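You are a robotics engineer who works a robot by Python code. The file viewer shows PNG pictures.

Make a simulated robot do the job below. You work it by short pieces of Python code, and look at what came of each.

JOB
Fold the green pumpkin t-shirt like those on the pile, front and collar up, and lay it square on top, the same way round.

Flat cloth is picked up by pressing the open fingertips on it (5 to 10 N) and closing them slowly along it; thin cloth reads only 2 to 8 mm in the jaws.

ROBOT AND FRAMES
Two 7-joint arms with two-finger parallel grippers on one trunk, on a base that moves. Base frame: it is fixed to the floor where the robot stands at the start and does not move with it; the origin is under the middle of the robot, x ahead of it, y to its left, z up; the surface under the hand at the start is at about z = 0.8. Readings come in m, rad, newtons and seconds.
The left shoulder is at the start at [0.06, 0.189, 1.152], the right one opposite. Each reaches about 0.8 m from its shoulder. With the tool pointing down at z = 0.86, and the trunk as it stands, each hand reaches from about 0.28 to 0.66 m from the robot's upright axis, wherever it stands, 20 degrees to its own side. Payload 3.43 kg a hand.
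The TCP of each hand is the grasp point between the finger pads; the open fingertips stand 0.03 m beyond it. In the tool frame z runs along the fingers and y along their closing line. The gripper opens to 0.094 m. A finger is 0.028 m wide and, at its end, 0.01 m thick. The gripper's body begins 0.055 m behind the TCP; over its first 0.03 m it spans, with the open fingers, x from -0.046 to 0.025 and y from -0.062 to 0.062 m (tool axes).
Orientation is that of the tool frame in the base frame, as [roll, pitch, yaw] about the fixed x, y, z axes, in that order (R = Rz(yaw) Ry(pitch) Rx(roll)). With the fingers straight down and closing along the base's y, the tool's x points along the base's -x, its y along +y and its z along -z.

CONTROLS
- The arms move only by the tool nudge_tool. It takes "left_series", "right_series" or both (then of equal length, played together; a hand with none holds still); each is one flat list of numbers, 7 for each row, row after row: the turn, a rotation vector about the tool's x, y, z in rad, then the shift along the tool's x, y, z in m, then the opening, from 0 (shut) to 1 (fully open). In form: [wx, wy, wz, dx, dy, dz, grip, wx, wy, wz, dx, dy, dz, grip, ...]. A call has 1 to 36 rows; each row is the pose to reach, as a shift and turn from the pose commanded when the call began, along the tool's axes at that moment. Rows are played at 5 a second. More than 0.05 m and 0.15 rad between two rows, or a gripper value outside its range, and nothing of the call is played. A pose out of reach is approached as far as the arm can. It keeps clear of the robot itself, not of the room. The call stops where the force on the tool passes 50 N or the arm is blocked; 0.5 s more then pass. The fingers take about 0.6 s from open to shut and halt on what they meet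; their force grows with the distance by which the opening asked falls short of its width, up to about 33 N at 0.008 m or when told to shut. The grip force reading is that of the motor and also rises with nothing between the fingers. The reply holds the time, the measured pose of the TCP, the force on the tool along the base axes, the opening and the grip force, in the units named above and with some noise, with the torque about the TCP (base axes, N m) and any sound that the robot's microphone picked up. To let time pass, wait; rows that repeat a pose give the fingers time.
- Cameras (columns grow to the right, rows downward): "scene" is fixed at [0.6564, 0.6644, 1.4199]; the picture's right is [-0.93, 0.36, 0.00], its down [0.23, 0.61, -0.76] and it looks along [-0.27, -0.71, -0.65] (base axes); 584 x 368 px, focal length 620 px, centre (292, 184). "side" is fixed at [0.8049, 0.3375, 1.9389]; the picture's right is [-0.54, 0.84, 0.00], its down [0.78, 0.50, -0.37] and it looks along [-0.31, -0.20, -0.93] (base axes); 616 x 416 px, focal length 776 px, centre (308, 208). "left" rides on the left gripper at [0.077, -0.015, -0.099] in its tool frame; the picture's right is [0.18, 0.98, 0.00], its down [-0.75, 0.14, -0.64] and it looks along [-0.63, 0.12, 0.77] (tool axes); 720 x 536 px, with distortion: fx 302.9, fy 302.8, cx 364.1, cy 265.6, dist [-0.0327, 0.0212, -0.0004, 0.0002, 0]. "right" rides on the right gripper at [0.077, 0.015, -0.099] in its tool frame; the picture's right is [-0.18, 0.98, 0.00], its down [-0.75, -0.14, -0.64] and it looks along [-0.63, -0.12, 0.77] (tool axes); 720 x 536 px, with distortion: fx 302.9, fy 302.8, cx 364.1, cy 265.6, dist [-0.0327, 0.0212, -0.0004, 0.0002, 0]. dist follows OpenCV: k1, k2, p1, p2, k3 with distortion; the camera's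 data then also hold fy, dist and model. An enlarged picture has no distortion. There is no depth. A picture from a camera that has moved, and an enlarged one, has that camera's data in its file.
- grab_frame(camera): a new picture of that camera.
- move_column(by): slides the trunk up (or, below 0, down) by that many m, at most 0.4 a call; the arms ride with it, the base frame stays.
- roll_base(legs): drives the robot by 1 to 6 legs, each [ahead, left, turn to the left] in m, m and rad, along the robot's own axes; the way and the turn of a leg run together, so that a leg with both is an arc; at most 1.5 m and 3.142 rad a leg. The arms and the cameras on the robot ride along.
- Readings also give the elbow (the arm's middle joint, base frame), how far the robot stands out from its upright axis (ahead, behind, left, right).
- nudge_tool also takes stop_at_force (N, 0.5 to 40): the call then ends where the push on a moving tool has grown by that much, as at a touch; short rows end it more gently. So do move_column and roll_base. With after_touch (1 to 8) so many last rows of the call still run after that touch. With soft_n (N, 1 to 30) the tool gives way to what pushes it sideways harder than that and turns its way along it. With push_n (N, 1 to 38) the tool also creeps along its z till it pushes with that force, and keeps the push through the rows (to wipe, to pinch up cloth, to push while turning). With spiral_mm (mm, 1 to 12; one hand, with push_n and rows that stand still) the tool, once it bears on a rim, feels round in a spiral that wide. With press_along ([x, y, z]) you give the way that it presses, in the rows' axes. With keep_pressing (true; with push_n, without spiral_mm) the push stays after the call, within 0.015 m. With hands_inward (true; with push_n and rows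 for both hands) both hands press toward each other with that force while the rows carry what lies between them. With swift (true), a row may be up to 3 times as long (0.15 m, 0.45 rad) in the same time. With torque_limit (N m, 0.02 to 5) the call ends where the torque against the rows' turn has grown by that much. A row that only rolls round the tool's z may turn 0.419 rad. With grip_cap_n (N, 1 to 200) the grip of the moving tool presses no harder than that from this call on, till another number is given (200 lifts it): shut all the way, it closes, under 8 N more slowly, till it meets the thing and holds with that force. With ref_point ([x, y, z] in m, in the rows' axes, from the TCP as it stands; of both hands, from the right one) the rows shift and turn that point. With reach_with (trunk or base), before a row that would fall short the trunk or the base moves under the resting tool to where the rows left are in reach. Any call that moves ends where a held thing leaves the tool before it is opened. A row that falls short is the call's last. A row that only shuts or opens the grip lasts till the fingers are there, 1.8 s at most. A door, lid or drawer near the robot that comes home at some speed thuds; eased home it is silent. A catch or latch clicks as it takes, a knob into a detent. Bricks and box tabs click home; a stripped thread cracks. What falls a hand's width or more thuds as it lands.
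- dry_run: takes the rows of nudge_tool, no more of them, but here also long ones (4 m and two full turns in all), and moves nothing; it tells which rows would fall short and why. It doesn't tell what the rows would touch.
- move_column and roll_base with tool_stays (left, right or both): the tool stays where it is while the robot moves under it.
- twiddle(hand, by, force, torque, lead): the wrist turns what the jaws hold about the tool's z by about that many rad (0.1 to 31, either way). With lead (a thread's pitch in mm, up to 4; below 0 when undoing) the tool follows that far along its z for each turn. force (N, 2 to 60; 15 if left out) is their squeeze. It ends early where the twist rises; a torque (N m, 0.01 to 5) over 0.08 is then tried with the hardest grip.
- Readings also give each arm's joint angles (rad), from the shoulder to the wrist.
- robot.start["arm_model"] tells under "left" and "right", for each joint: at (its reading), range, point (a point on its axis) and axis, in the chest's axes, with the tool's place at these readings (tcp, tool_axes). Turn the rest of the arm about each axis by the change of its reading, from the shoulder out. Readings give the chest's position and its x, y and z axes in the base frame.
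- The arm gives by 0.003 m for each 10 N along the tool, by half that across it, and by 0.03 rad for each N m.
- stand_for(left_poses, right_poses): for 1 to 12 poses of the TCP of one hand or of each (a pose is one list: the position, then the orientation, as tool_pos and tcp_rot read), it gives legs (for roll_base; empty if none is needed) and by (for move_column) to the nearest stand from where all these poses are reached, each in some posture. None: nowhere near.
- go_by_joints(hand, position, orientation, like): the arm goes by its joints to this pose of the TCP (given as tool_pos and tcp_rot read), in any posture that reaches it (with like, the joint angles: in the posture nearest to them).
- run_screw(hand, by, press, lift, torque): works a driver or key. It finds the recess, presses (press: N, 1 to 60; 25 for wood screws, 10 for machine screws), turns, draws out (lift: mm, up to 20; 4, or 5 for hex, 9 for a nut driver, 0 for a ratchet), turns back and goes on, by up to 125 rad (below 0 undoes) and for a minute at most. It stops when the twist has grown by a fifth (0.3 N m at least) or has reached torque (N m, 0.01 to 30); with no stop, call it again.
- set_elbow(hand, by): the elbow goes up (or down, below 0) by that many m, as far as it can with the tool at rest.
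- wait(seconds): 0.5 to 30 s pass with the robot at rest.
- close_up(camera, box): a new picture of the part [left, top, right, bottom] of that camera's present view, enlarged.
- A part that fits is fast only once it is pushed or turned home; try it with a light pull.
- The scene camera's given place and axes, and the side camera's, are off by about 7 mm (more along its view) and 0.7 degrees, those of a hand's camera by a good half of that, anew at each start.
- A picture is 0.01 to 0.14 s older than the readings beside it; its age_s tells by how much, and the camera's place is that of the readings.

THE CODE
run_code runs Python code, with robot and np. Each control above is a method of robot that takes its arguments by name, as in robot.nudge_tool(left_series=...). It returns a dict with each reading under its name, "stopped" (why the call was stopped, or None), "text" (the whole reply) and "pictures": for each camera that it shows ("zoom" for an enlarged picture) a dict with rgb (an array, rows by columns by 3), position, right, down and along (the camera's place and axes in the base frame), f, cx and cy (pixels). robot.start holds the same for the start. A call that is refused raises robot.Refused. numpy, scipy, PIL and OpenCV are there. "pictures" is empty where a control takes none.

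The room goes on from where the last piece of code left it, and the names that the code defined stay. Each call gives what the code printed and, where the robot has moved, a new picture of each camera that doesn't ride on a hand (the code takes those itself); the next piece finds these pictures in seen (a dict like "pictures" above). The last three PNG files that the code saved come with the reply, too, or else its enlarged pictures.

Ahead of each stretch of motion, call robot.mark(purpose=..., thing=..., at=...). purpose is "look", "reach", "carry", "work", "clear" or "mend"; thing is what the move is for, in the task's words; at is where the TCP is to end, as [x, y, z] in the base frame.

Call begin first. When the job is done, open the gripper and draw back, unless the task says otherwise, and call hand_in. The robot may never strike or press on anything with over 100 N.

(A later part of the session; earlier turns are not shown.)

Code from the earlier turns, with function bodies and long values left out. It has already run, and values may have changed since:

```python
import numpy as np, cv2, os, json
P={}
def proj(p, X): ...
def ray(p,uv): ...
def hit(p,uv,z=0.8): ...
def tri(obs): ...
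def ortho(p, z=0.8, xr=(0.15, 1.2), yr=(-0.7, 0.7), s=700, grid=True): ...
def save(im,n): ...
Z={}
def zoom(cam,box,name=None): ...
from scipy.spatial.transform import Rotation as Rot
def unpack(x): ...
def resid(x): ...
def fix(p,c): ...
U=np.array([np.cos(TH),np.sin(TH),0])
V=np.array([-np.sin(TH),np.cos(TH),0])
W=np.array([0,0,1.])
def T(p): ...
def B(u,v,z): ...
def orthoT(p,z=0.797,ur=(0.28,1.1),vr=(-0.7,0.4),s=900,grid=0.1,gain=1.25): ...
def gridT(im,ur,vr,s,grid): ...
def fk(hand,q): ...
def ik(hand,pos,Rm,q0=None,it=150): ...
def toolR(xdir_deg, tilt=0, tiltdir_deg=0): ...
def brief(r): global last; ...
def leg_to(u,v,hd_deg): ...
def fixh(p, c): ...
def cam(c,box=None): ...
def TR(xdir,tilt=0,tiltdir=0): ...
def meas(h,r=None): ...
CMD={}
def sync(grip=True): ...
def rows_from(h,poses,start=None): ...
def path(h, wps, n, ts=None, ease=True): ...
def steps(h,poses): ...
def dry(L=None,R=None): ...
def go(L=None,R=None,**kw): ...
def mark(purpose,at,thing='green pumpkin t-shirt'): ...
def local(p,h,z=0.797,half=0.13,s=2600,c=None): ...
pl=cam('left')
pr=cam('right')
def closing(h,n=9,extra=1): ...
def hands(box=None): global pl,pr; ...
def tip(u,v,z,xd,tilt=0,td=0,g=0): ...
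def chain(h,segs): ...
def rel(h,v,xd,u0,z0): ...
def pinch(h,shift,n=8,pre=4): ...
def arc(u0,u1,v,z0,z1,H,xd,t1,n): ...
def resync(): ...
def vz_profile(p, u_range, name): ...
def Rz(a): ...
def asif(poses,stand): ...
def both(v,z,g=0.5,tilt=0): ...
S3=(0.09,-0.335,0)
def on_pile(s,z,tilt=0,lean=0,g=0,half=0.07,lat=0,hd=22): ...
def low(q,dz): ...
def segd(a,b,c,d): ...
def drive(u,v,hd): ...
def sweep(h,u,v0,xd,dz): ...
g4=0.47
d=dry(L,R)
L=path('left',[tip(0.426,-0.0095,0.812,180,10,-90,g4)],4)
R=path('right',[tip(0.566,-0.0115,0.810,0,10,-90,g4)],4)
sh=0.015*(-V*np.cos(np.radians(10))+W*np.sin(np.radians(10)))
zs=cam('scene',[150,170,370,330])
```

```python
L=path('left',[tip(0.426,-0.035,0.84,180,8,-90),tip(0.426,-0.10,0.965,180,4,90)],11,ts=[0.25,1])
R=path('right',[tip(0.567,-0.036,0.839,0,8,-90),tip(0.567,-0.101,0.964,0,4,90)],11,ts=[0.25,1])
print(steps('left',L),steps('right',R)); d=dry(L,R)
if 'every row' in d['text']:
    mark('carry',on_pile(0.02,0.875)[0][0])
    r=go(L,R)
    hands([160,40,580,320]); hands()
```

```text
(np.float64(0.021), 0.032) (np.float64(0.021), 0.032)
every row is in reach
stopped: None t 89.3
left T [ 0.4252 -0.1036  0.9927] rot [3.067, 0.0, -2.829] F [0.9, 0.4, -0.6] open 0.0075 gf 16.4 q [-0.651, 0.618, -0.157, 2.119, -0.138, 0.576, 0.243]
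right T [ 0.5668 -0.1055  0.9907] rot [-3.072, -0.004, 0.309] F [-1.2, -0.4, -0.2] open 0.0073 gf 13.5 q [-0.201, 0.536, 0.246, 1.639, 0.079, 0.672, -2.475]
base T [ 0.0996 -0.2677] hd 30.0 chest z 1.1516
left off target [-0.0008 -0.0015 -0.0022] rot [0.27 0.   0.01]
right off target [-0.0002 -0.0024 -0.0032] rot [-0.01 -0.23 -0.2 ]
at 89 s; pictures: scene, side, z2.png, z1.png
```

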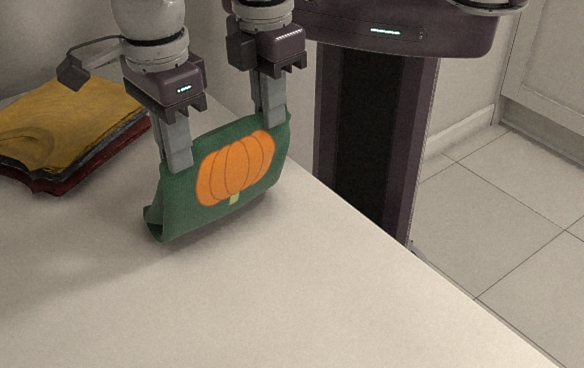

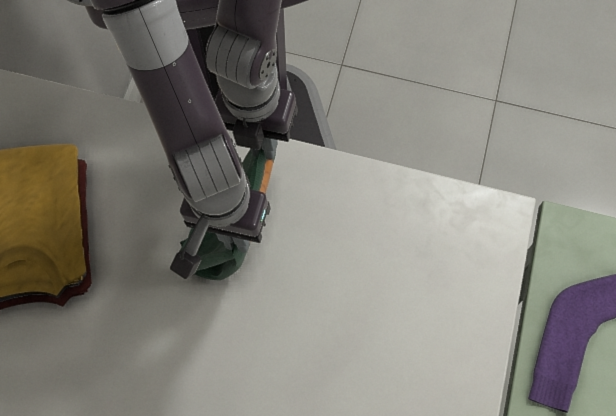

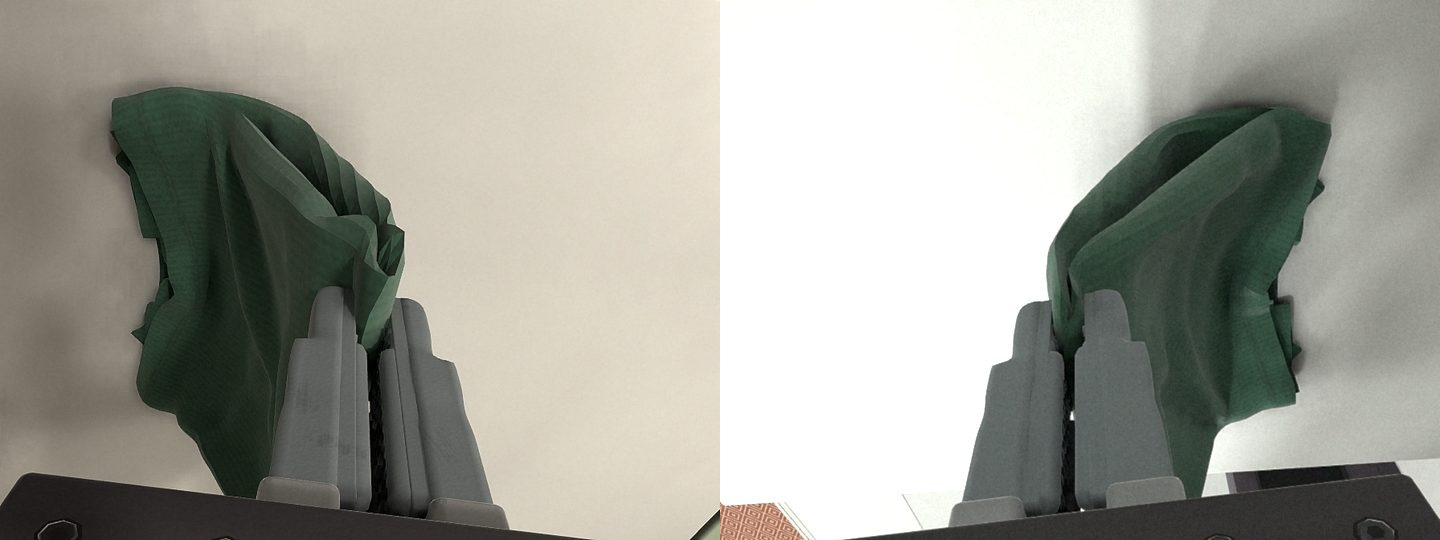

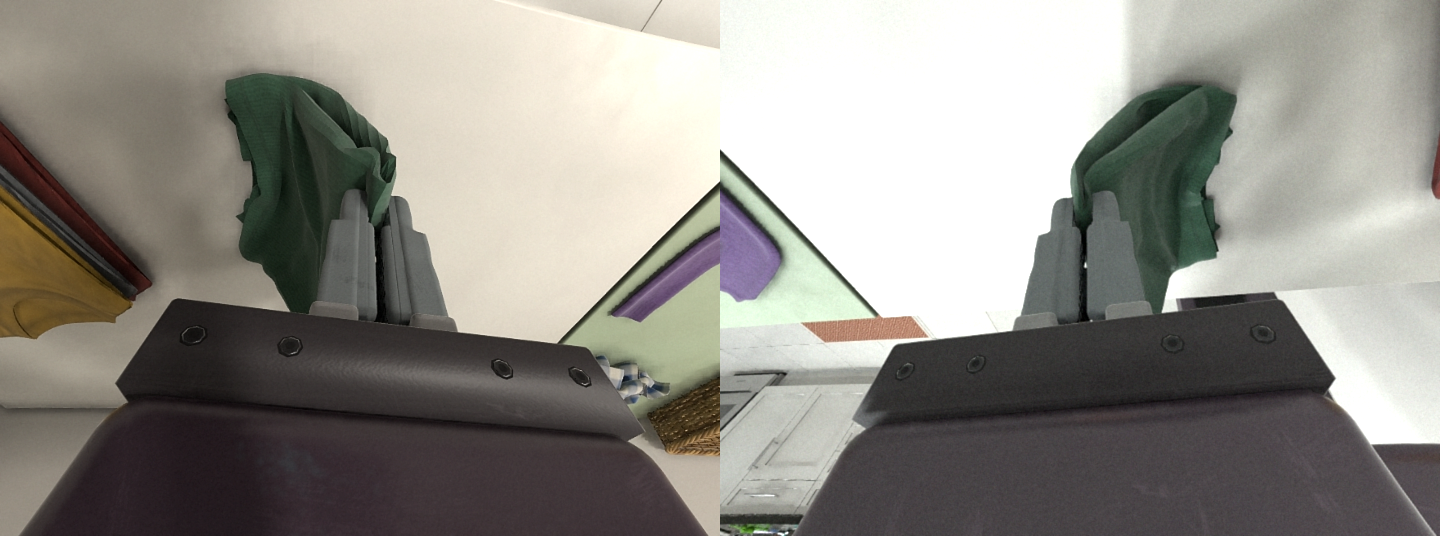

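```python
r=robot.move_column(by=0.16); brief(r); resync()
hands([160,40,580,320])
zs=cam('scene',[60,0,330,200]); save(np.clip(zs['rgb']*1.8,0,255).astype(np.uint8),'z1.png')
```

```text
stopped: None t 91.8
left T [ 0.4249 -0.1034  1.1516] rot [3.067, 0.0, -2.829] F [1.2, 0.5, -0.5] open 0.0075 gf 16.7 q [-0.651, 0.618, -0.159, 2.122, -0.138, 0.572, 0.244]
right T [ 0.5673 -0.1054  1.1502] rot [-3.072, -0.002, 0.309] F [-1.2, -0.2, -0.3] open 0.0073 gf 13.3 q [-0.199, 0.534, 0.251, 1.635, 0.08, 0.674, -2.475]
base T [ 0.0996 -0.2677] hd 30.0 chest z 1.3111
at 92 s; pictures: scene, side, z2.png, z1.png
```

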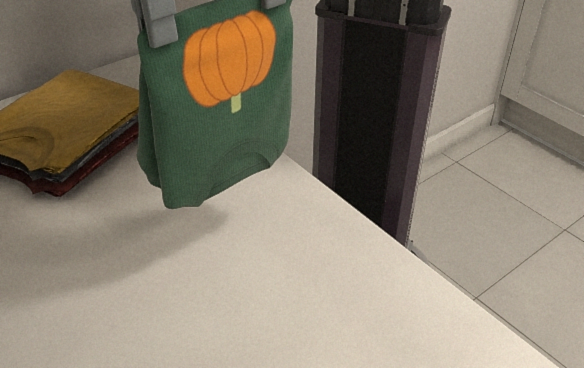

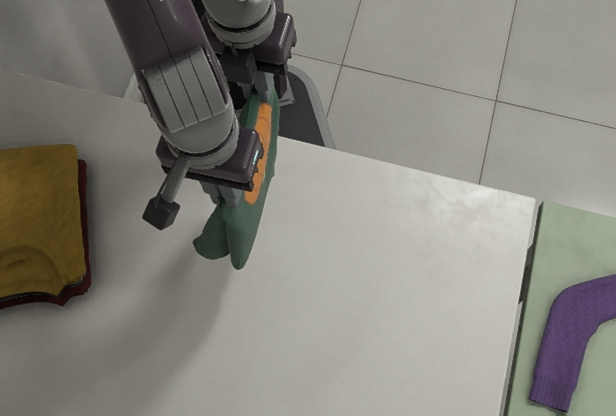

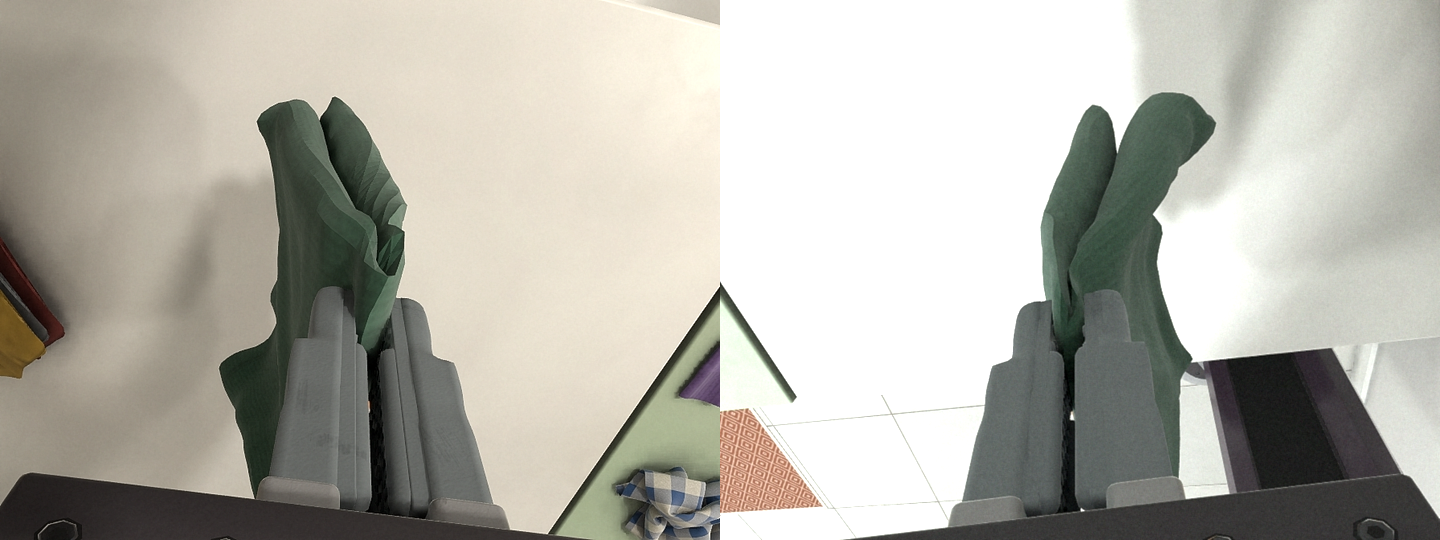

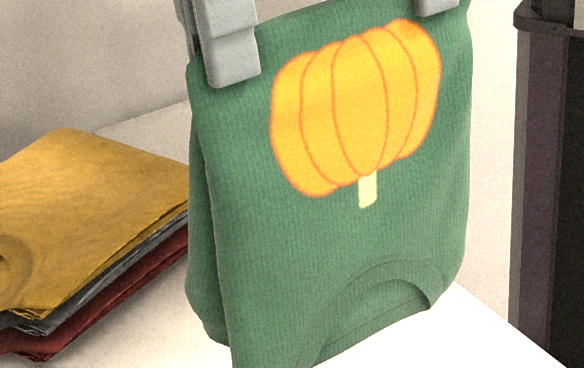

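```python
def planeV(p,v,ur=(0.36,0.64),zr=(0.84,1.18),s=2000):
    H=int((zr[1]-zr[0])*s); Wd=int((ur[1]-ur[0])*s)
    us=ur[1]-(np.arange(Wd)+.5)/s; zs_=zr[1]-(np.arange(H)+.5)/s
    X=us[None,:,None]*U+v*V+zs_[:,None,None]*W
    uv=proj(p,X).astype(np.float32); im=cv2.remap(np.ascontiguousarray(p['rgb']),uv[...,0],uv[...,1],cv2.INTER_CUBIC)
    im=np.clip(im*1.7,0,255).astype(np.uint8)
    return gridT(im,zr,ur,s,0.05)
sc=cam('scene',[60,0,400,214])
save(planeV(sc,-0.10),'z1.png')
kw=dict(z=0.853,ur=(0.40,0.78),vr=(-0.64,-0.26),s=1300,grid=0.05,gain=1.6)
pL=cam('left'); 
ims=[orthoT(fix(Z['scene_pile'],'scene'),**kw),orthoT(fix(Z['side_pile'],'side'),**kw),orthoT(fixh(P['right1'],'right'),**kw)]
def drawrect(im,c0,hd,Ln,Wd,kw,col=(255,0,255)):
    a=np.radians(hd); ax=np.array([np.cos(a),np.sin(a)]); l=np.array([-ax[1],ax[0]])
    q=[np.array(c0)+s_*ax+t*l for s_,t in[(0,-Wd/2),(Ln,-Wd/2),(Ln,Wd/2),(0,Wd/2)]]
    cv2.polylines(im,[np.array([[(kw['vr'][1]-k[1])*kw['s'],(kw['ur'][1]-k[0])*kw['s']] for k in q]).round().astype(np.int32)],True,col,1); return im
save(np.hstack([drawrect(i,(0.481,-0.494),22,0.243,0.196,kw) for i in ims]),'z2.png')
```

```text
at 92 s; pictures: z1.png, z2.png
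```

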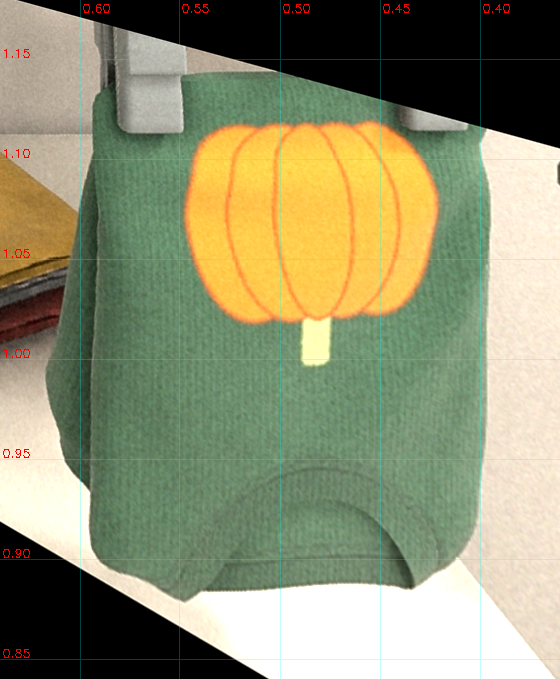

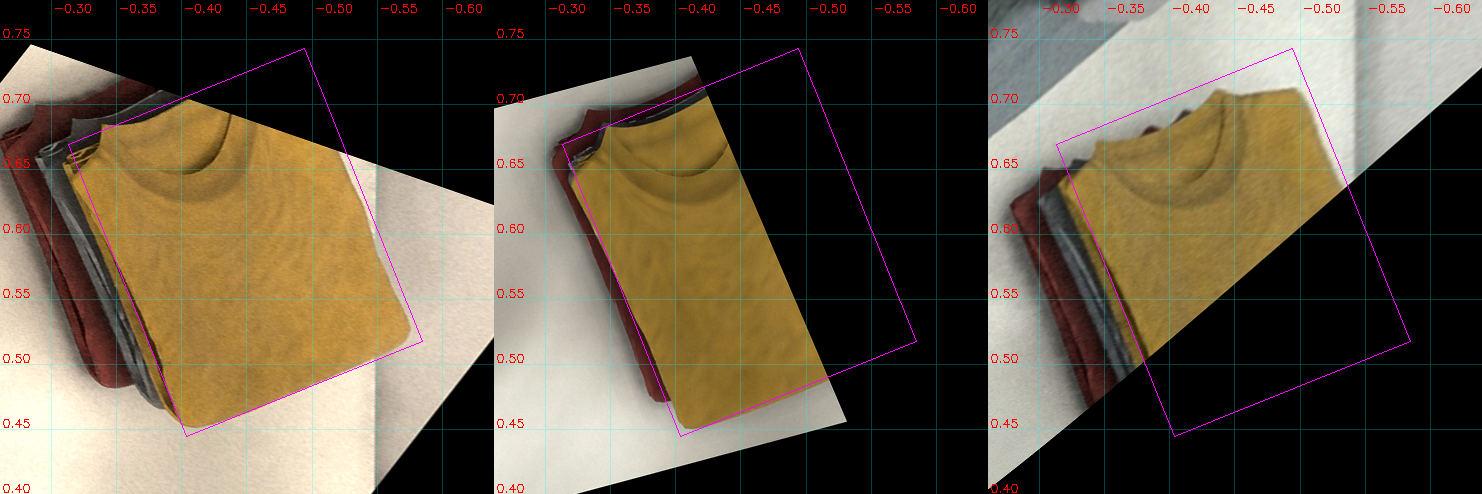

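```python
def on_pile(s,z,tilt=0,lean=0,g=0,half=0.0708,lat=0,hd=22.3,dzR=-0.001):
    a=np.radians(hd); ax=np.array([np.cos(a),np.sin(a)]); l=np.array([-ax[1],ax[0]]); c=np.array([0.481,-0.493])+s*ax+lat*l
    out=[]
    for sg,xd in((1,hd+90),(-1,hd-90)):
        q=c+sg*half*l; Rm=Rot.from_rotvec(B(ax[0],ax[1],0)*np.radians(-lean)).as_matrix()@TR(xd,tilt,hd)
        out.append((B(q[0],q[1],z+(dzR if sg<0 else 0))-0.03*Rm[:,2],Rm,g))
    return out
r=drive(*S3)
if not r['stopped']:
    # keep the two fingertips a fixed distance apart while turning
    tl=T(CMD['left'][0]+0.03*CMD['left'][1][:,2]); tr=T(CMD['right'][0]+0.03*CMD['right'][1][:,2])
    c0=(tl+tr)/2; d0=tl-tr; hd0=np.degrees(np.arctan2(d0[1],d0[0]))-90; print(c0,np.linalg.norm(d0),hd0)
    eL,eR=on_pile(0.29,1.115,20)
    c1=T((eL[0]+0.03*eL[1][:,2]+eR[0]+0.03*eR[1][:,2])/2); L=[];R=[]; n=14
    for k in range(1,n+1):
        s=k/n; s=0.5*s+0.5*(0.5-0.5*np.cos(np.pi*s)); c=c0+(c1-c0)*s; hd=hd0+(22.3-hd0)*s; a=np.radians(hd); l=np.array([-np.sin(a),np.cos(a),0])*0.0708
        L.append(tip(*(c+l+[0,0,0.0005]),hd+90,4+16*s,hd)); R.append(tip(*(c-l-[0,0,0.0005]),hd-90,4+16*s,hd))
    lay=[on_pile(0.25,1.047,21,2),on_pile(0.18,1.007,21,5),on_pile(0.11,0.952,20,8),on_pile(0.06,0.902,18,11),on_pile(0.024,0.877,16,12),on_pile(-0.01,0.885,10,12),on_pile(0.0,0.97,5,10)]
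    print(steps('left',L),steps('right',R)); d=dry(L+[a for a,b in lay],R+[b for a,b in lay])
    if 'every row' in d['text']:
        r=go(L,R)
    hands()
```

```text
stopped: None t 94.1
left T [ 0.4546 -0.3545  1.1517] rot [3.066, 0.0, 2.93] F [1.0, -0.2, -0.5] open 0.0075 gf 16.8 q [-0.651, 0.618, -0.159, 2.121, -0.14, 0.574, 0.246]
right T [ 0.577  -0.4276  1.1504] rot [-3.071, -0.002, -0.216] F [-1.1, 0.2, -0.2] open 0.0073 gf 12.7 q [-0.199, 0.534, 0.25, 1.635, 0.08, 0.674, -2.477]
base T [ 0.0918 -0.3378] hd -0.14 chest z 1.3109
[ 0.51686121 -0.38921083  1.12112658] 0.14267752549562546 59.1056060156202
(np.float64(0.024), 0.064) (np.float64(0.018), 0.064)
every row is in reach
stopped: None t 98.1
left T [ 0.7122 -0.3215  1.144 ] rot [2.791, -0.004, 2.28] F [0.2, -0.2, -0.5] open 0.0075 gf 15.9 q [-0.391, 1.112, -0.243, 1.283, -0.363, 0.771, -0.55]
right T [ 0.7658 -0.4526  1.1428] rot [-2.789, 0.0, -0.869] F [-0.3, 0.3, -0.3] open 0.0073 gf 12.7 q [-0.082, 1.023, 0.063, 0.988, 0.155, 0.735, -1.976]
base T [ 0.0918 -0.3378] hd -0.14 chest z 1.311
left off target [-0.0008 -0.0001  0.0008] rot [0.25 0.01 0.43]
right off target [-0.0009 -0.0002  0.0006] rot [ 0.08 -0.19  0.01]
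at 98 s; pictures: scene, side, z1.png
```

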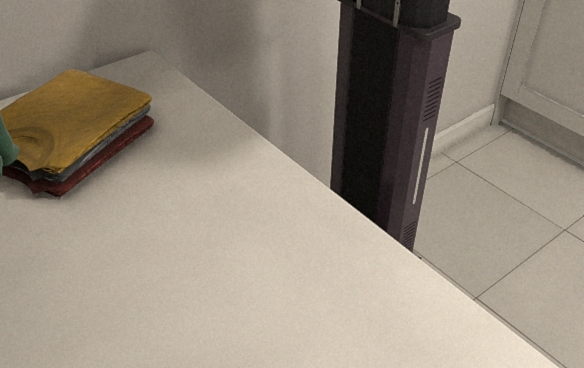

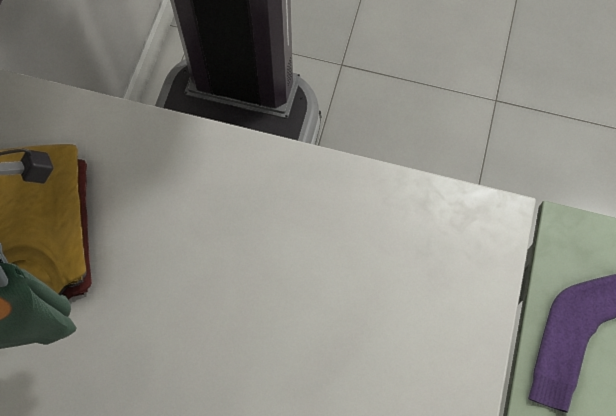

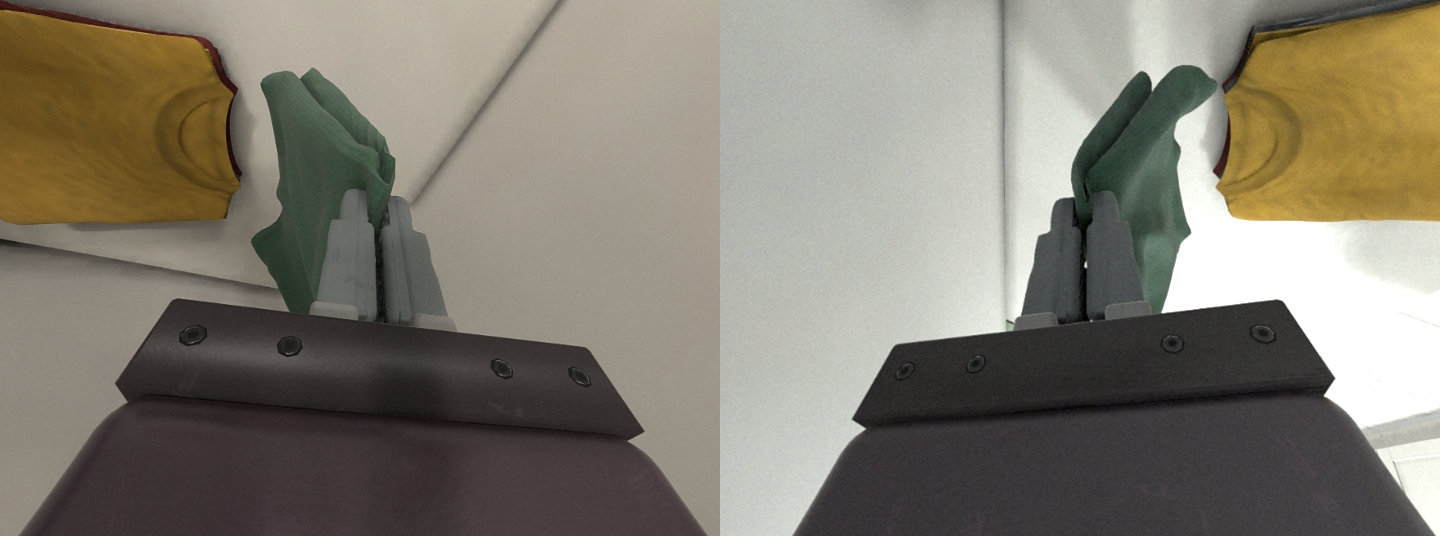

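```python
HD=np.radians(22.3); AX=B(np.cos(HD),np.sin(HD),0); LT=B(-np.sin(HD),np.cos(HD),0); O=B(0.481,-0.493,0)
def PF(X): X=np.asarray(X)-O; return np.array([X@AX,X@LT,X[2]]).round(4)
def orthoP(p,z=0.855,sr=(-0.05,0.33),lr=(-0.16,0.16),s=1500,gain=1.5,rect=True):
    H=int(round((sr[1]-sr[0])*s)); Wd=int(round((lr[1]-lr[0])*s))
    ss=sr[1]-(np.arange(H)+.5)/s; ls=lr[1]-(np.arange(Wd)+.5)/s
    X=O+ss[:,None,None]*AX+ls[None,:,None]*LT+z*W
    uv=proj(p,X).astype(np.float32); im=cv2.remap(np.ascontiguousarray(p['rgb']),uv[...,0],uv[...,1],cv2.INTER_CUBIC)
    im=gridT(np.clip(im*gain,0,255).astype(np.uint8),sr,lr,s,0.05)
    if rect: cv2.rectangle(im,(int((lr[1]-0.098)*s),int((sr[1]-0.243)*s)),(int((lr[1]+0.098)*s),int(sr[1]*s)),(255,0,255),1)
    return im
save(np.hstack([orthoP(pl),orthoP(pr),orthoP(cam('side',[0,120,200,360]))]),'z2.png')
for n,o in {'neckL':[(pl,(238,89)),(pr,(493,177))],'neckR':[(pl,(241,181)),(pr,(503,85))],'hemR':[(pl,(251,238)),(pr,(497,80))],'hemL':[(pl,(261,81)),(pr,(470,237))]}.items():
    X,res=tri(o); print(n,PF(X),np.round(res,4))
```

```text
neckL [0.2381 0.0545 0.8057] [0.0044 0.0044]
neckR [ 0.2353 -0.0602  0.8095] [0.0033 0.0033]
hemR [ 0.2403 -0.086   0.91  ] [0.003 0.003]
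hemL [0.2564 0.0855 0.9077] [0.0029 0.0029]
at 99 s; pictures: z2.png
```

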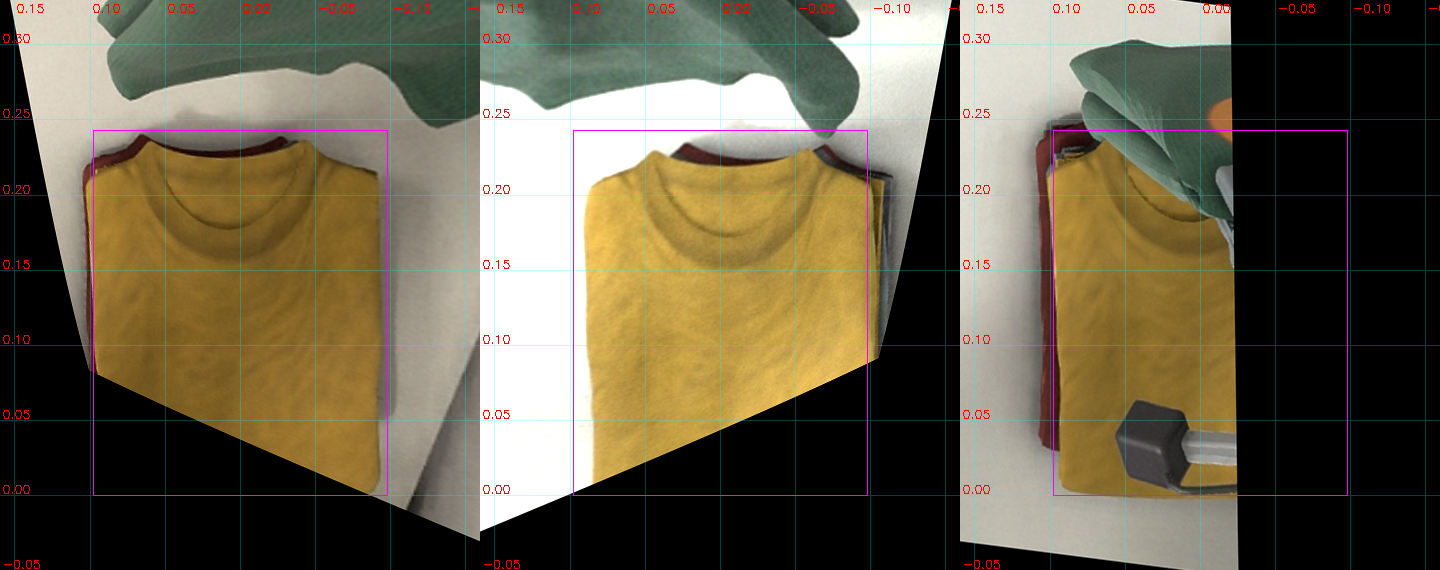

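```python
def op(s,z,tilt,lean,g=0,lat=-0.002,dsR=-0.004):
    a,b=on_pile(s,z,tilt,lean,g,lat=lat); return a,(b[0]+dsR*AX,b[1],b[2])
w=[op(0.277,1.056,21,1),op(0.235,1.041,21,3),op(0.18,1.013,21,5),op(0.115,0.962,20,8)]
L=path('left',[a for a,b in w],18); R=path('right',[b for a,b in w],18)
print(steps('left',L),steps('right',R)); d=dry(L,R)
if 'every row' in d['text']:
    r=go(L,R)
    hands()
    zs=cam('scene',[0,40,200,210]); save(np.clip(zs['rgb']*1.8,0,255).astype(np.uint8),'z3.png')
    save(np.hstack([orthoP(pl,0.865),orthoP(pr,0.865),orthoP(cam('side',[0,120,200,360]),0.865)]),'z2.png')
```

```text
(np.float64(0.019), 0.013) (np.float64(0.019), 0.013)
every row is in reach
stopped: None t 103.4
left T [ 0.5504 -0.3868  0.99  ] rot [2.789, 0.139, 2.272] F [0.8, -0.3, -0.2] open 0.0075 gf 16.5 q [-0.648, 0.859, 0.426, 1.532, -1.475, 0.234, 0.927]
right T [ 0.5997 -0.5186  0.9894] rot [-2.793, -0.138, -0.869] F [-0.2, 0.8, 0.0] open 0.0073 gf 12.6 q [-0.009, 0.504, 1.045, 1.204, 0.546, 0.014, -2.52]
base T [ 0.0918 -0.3378] hd -0.14 chest z 1.3108
left off target [ 0.0001 -0.0008  0.0001] rot [ 0.11 -0.17  0.  ]
right off target [-0.0006 -0.0001  0.0005] rot [0.08 0.06 0.01]
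at 104 s; pictures: scene, side, z1.png, z3.png, z2.png
```

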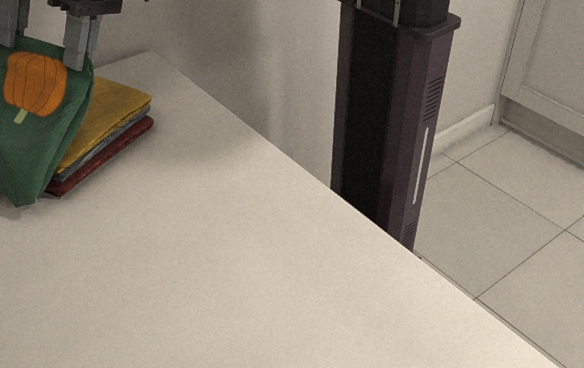

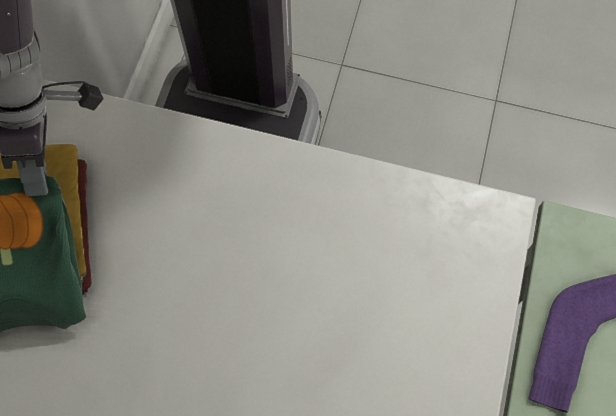

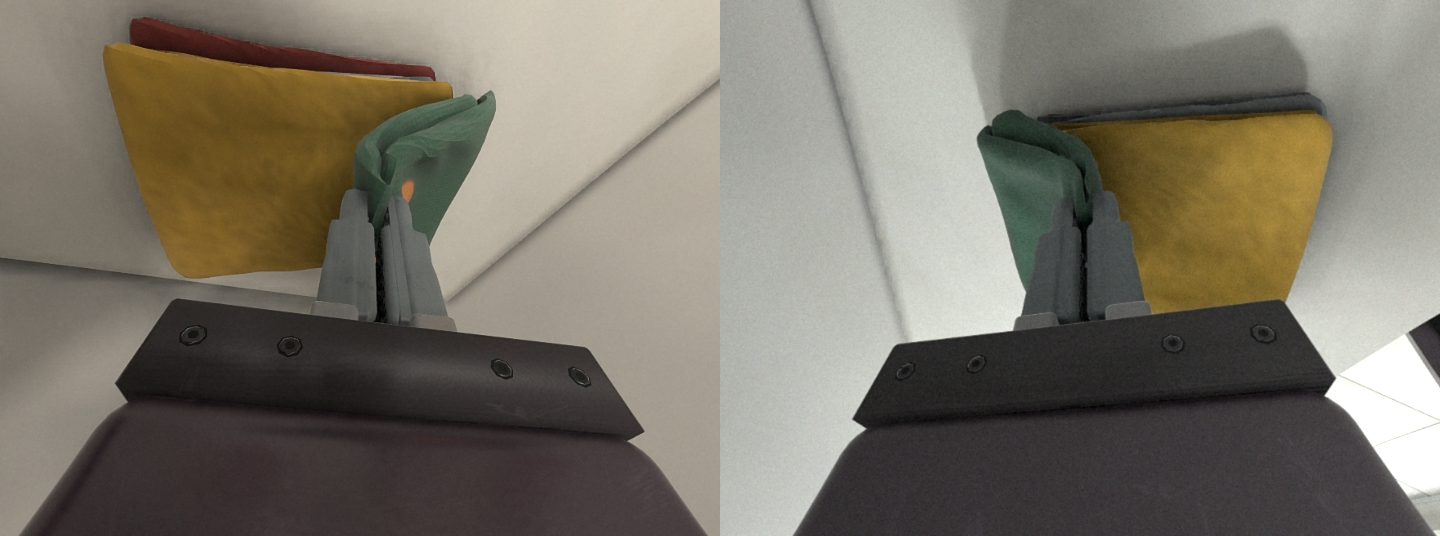

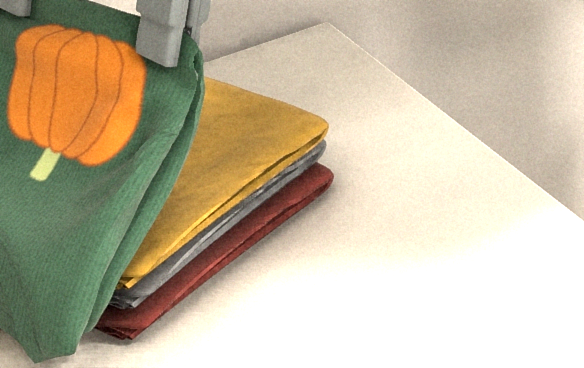

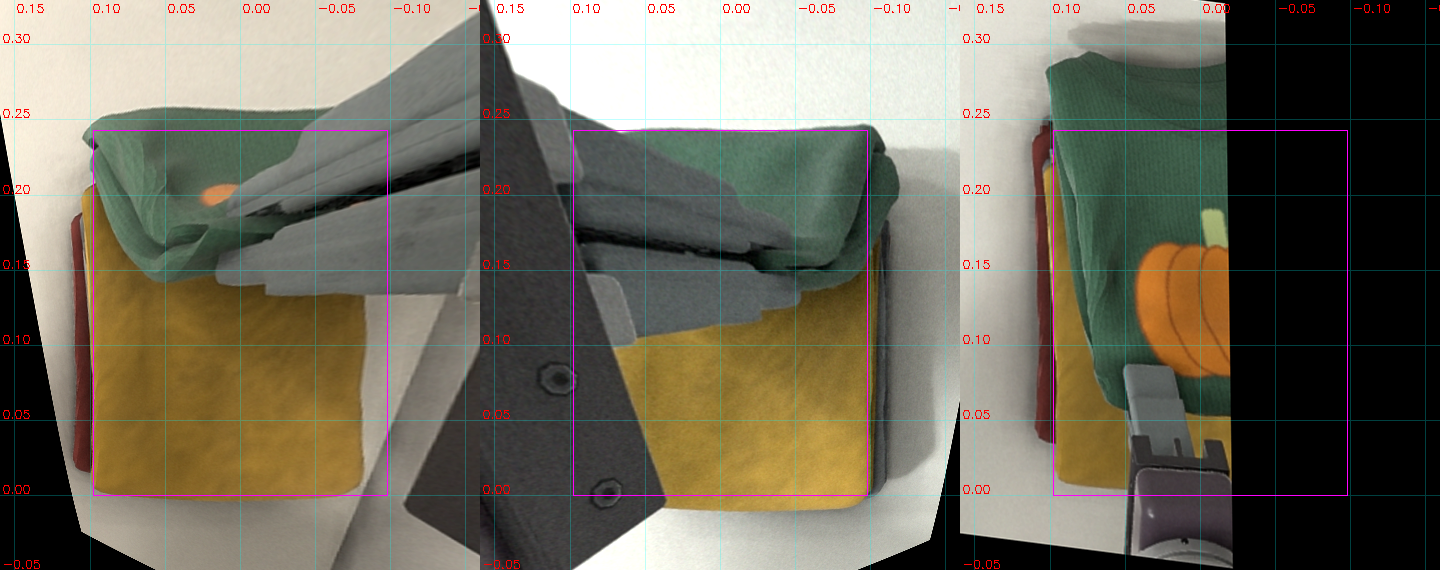

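```python
w=[op(0.068,0.914,18,11),op(0.040,0.888,17,12),op(0.020,0.879,16,12)]
L=path('left',[a for a,b in w],12); R=path('right',[b for a,b in w],12)
print('right camera',T(R[-1][0]+R[-1][1]@np.array([0.10,0.015,-0.105])).round(3))
print(steps('left',L),steps('right',R)); d=dry(L,R)
if 'every row' in d['text']:
    r=go(L,R,stop_at_force=10) if False else go(L,R)
    hands()
    zs=cam('scene',[0,40,200,210]); save(np.clip(zs['rgb']*1.8,0,255).astype(np.uint8),'z3.png')
    save(np.hstack([orthoP(pl,0.868),orthoP(pr,0.868),orthoP(cam('side',[0,120,200,360]),0.868)]),'z2.png')
```

```text
right camera [ 0.503 -0.64   1.022]
(np.float64(0.013), 0.012) (np.float64(0.013), 0.012)
every row is in reach
stopped: None t 106.4
left T [ 0.4641 -0.4204  0.9069] rot [2.859, 0.208, 2.271] F [1.9, 0.1, 1.2] open 0.0075 gf 16.0 q [-0.817, 0.75, 1.047, 1.103, -1.847, 0.199, 1.489]
right T [ 0.5136 -0.552   0.9069] rot [-2.859, -0.211, -0.874] F [-0.1, 1.8, 1.6] open 0.0075 gf 14.2 q [0.037, 0.476, 1.461, 1.025, 0.398, -0.18, -2.428]
base T [ 0.0918 -0.3378] hd -0.14 chest z 1.3084
left off target [ 0.0006 -0.001  -0.0003] rot [ 0.15 -0.14 -0.04]
right off target [ 0.0001 -0.0001  0.0007] rot [-0.01 -0.21 -0.24]
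at 106 s; pictures: scene, side, z1.png, z3.png, z2.png
```

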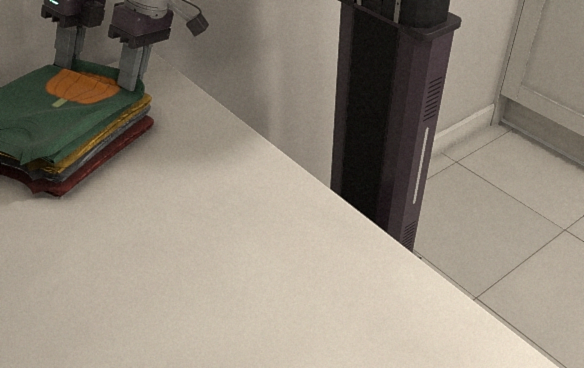

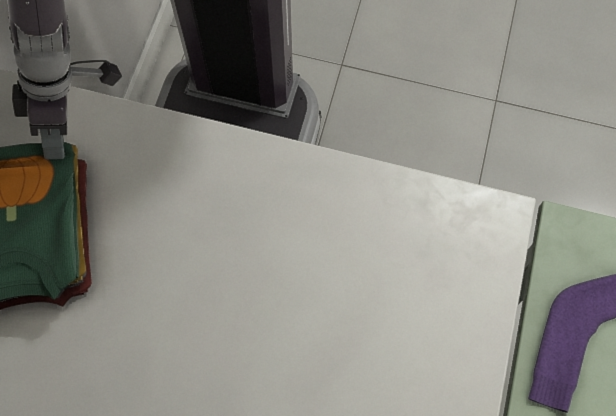

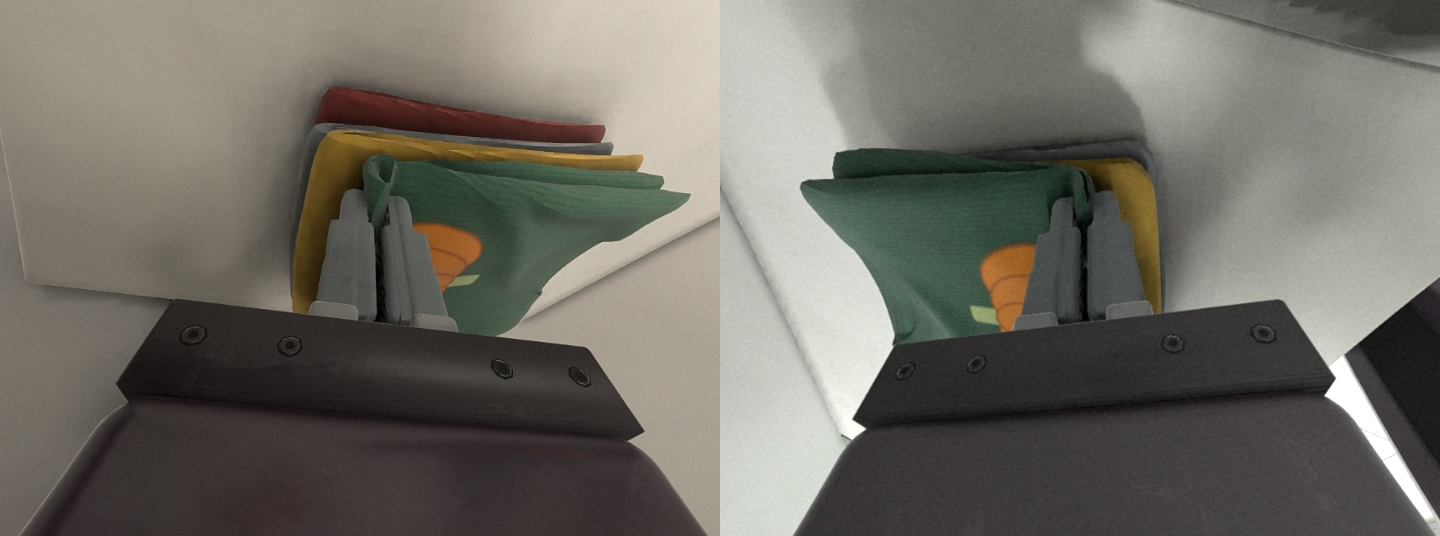

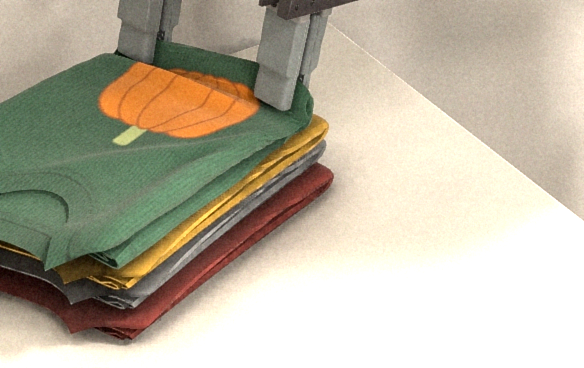

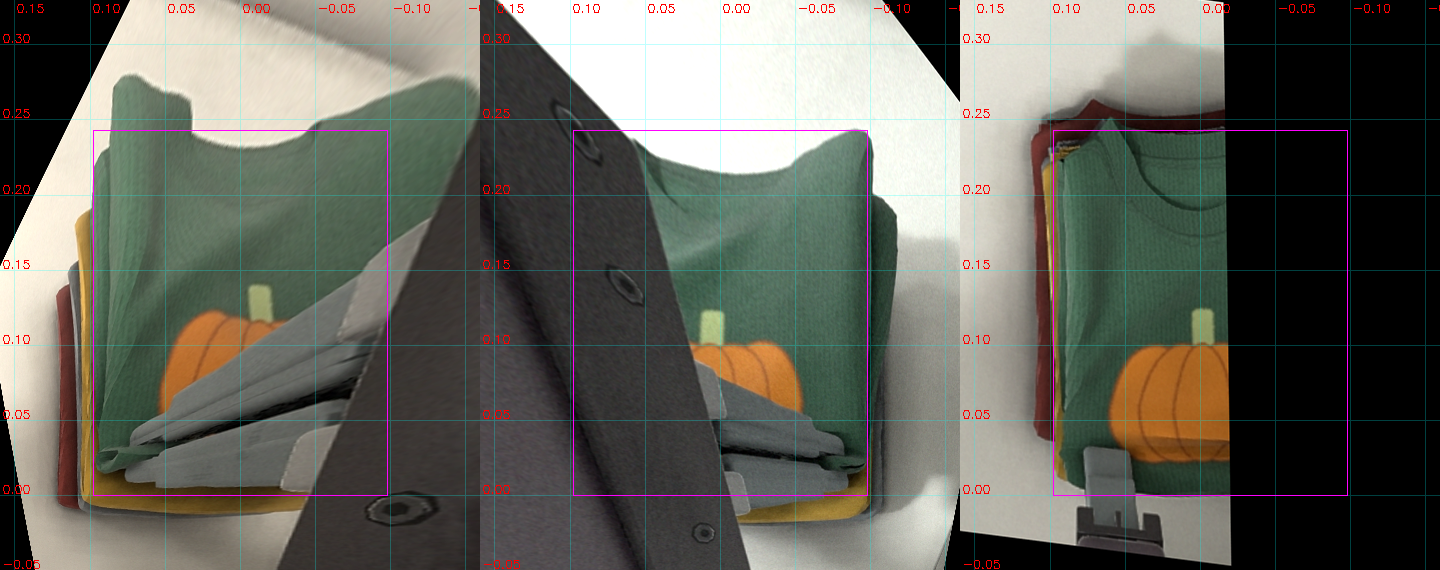

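```python
w=[op(0.016,0.883,15,12,0.10),op(0.008,0.885,14,12,0.25),op(0.000,0.887,13,12,0.38),op(-0.007,0.889,12,12,0.42),op(-0.013,0.894,11,12,0.42),op(-0.016,0.905,10,12,0.42)]
L=[a for a,b in w]; R=[b for a,b in w]
kL,kR=CMD['left'],CMD['right']; CMD['left'],CMD['right']=L[-1],R[-1]
a,b=op(-0.016,0.945,8,11,0.55,lat=0.002)
L+=path('left',[a,tip(0.44,-0.30,1.04,112,3,22,1.0)],10); R+=path('right',[b,tip(0.47,-0.50,1.04,-75,3,22,1.0)],10)
CMD['left'],CMD['right']=kL,kR
print('right camera v min',min(T(p+Rm@np.array([0.10,0.015,-0.105]))[1] for p,Rm,g in R).round(3))
print(steps('left',L),steps('right',R)); d=dry(L,R)
if 'every row' in d['text']:
    mark('clear',L[-1][0])
    r=go(L,R)
    hands()
    zs=cam('scene',[0,40,200,210]); save(np.clip(zs['rgb']*1.8,0,255).astype(np.uint8),'z3.png')
    save(np.hstack([orthoP(pl,0.875),orthoP(pr,0.875),orthoP(cam('side',[0,120,200,360]),0.875)]),'z2.png')
```

```text
right camera v min -0.648
(np.float64(0.026), 0.033) (np.float64(0.019), 0.043)
right hand would fall short: row 14, 15, 16 (row 14: joint 7 at its end (1 is at the shoulder); short by 0.005 m and 0.017 rad; another posture of the arm reaches the last pose; with reach_with the robot looks for a place from which the rows are in reach)
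at 106 s; pictures: scene, side
```

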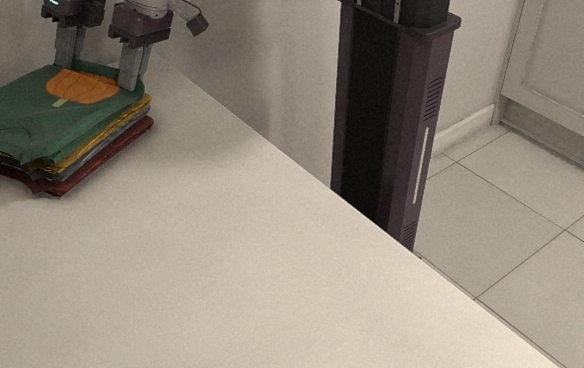

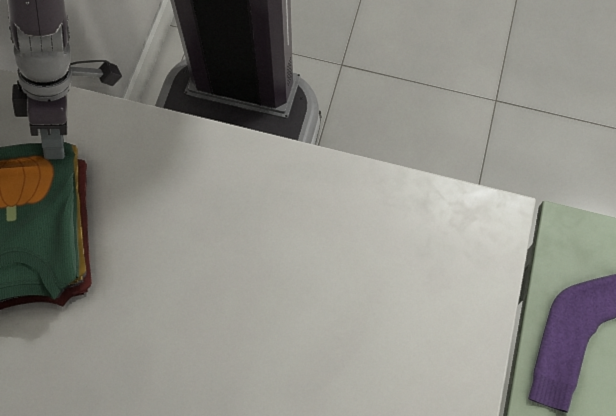

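```python
L=[a for a,b in w]; R=[b for a,b in w]
kL,kR=CMD['left'],CMD['right']; CMD['left'],CMD['right']=L[-1],R[-1]
a,b=op(-0.016,0.945,8,11,0.55,lat=0.002)
L+=path('left',[a,tip(0.43,-0.27,1.05,140,3,22,1.0)],12); R+=path('right',[b,tip(0.46,-0.485,1.05,-105,3,22,1.0)],12)
CMD['left'],CMD['right']=kL,kR
print('right camera v min',min(T(p+Rm@np.array([0.10,0.015,-0.105]))[1] for p,Rm,g in R).round(3))
print(steps('left',L),steps('right',R)); d=dry(L,R)
if 'every row' in d['text']:
    mark('clear',L[-1][0])
    r=go(L,R)
    hands()
    zs=cam('scene',[0,40,200,210]); save(np.clip(zs['rgb']*1.8,0,255).astype(np.uint8),'z3.png')
    save(np.hstack([orthoP(pl,0.875),orthoP(pr,0.875),orthoP(cam('side',[0,120,200,360]),0.875)]),'z2.png')
```

```text
right camera v min -0.648
(np.float64(0.025), 0.064) (np.float64(0.018), 0.095)
right hand would fall short: row 16, 17, 18 (row 16: joint 7 at its end (1 is at the shoulder); short by 0.016 m and 0.07 rad; another posture of the arm reaches the last pose; with reach_with the robot looks for a place from which the rows are in reach)
at 106 s; pictures: scene, side
```

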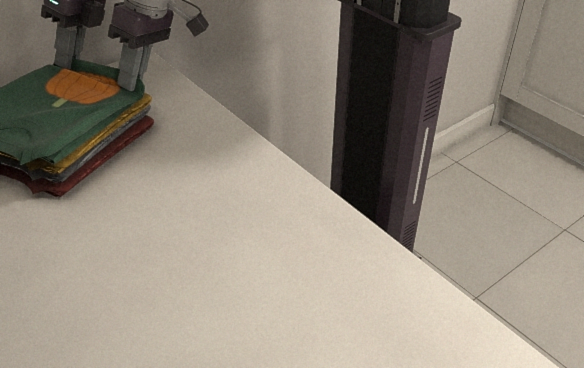

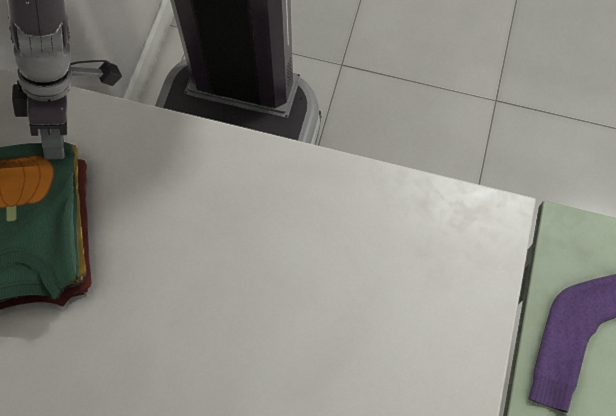

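```python
def cand(a_,b_,endL,endR):
    L=[a for a,b in w]; R=[b for a,b in w]
    kL,kR=CMD['left'],CMD['right']; CMD['left'],CMD['right']=L[-1],R[-1]
    L+=path('left',[a_,endL],11); R+=path('right',[b_,endR],11)
    CMD['left'],CMD['right']=kL,kR
    return L,R
cands=[cand(*op(-0.016,0.94,9,5,0.55,lat=0.025),tip(0.42,-0.28,1.03,125,5,22,1.0),tip(0.46,-0.48,1.03,-90,8,0,1.0)),
       cand(*op(-0.016,0.94,12,6,0.55,lat=0.02),tip(0.42,-0.28,1.02,125,5,22,1.0),tip(0.47,-0.49,1.02,-90,18,0,1.0)),
       cand(*op(-0.016,0.945,12,11,0.55,lat=0.002),tip(0.42,-0.28,1.0,125,5,22,1.0),op(-0.016,1.0,16,8,1.0,lat=0.035)[1])]
for L,R in cands:
    vm=min(T(p+Rm@np.array([0.10,0.015,-0.105]))[1] for p,Rm,g in R); print(round(vm,3),steps('left',L),steps('right',R)); d=dry(L,R)
    if 'every row' in d['text'] and vm>-0.652:
        mark('clear',L[-1][0])
        r=go(L,R)
        hands()
        zs=cam('scene',[0,40,200,210]); save(np.clip(zs['rgb']*1.8,0,255).astype(np.uint8),'z3.png')
        save(np.hstack([orthoP(pl,0.875),orthoP(pr,0.875),orthoP(cam('side',[0,120,200,360]),0.875)]),'z2.png')
        break
```

```text
-0.648 (np.float64(0.023), 0.046) (np.float64(0.018), 0.063)
every row is in reach
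stopped: None t 110.4
left T [ 0.4173 -0.2818  1.0603] rot [3.056, 0.019, 2.497] F [0.2, -0.3, -0.1] open 0.0941 gf 0.1 q [-0.524, 0.709, -0.044, 2.398, -1.255, 0.075, 0.822]
right T [ 0.4547 -0.4795  1.0596] rot [-2.998, -0.002, -1.262] F [0.1, 0.2, 0.1] open 0.0941 gf 0.0 q [-0.164, 0.405, 0.483, 2.133, 0.894, -0.033, -2.3]
base T [ 0.0918 -0.3378] hd -0.14 chest z 1.3083
left off target [-0.0003 -0.0008  0.0004] rot [ 0.05 -0.01  0.22]
right off target [-0.0011  0.0005 -0.0001] rot [-0.12 -0.23 -0.21]
at 110 s; pictures: scene, side, z1.png, z3.png, z2.png
```

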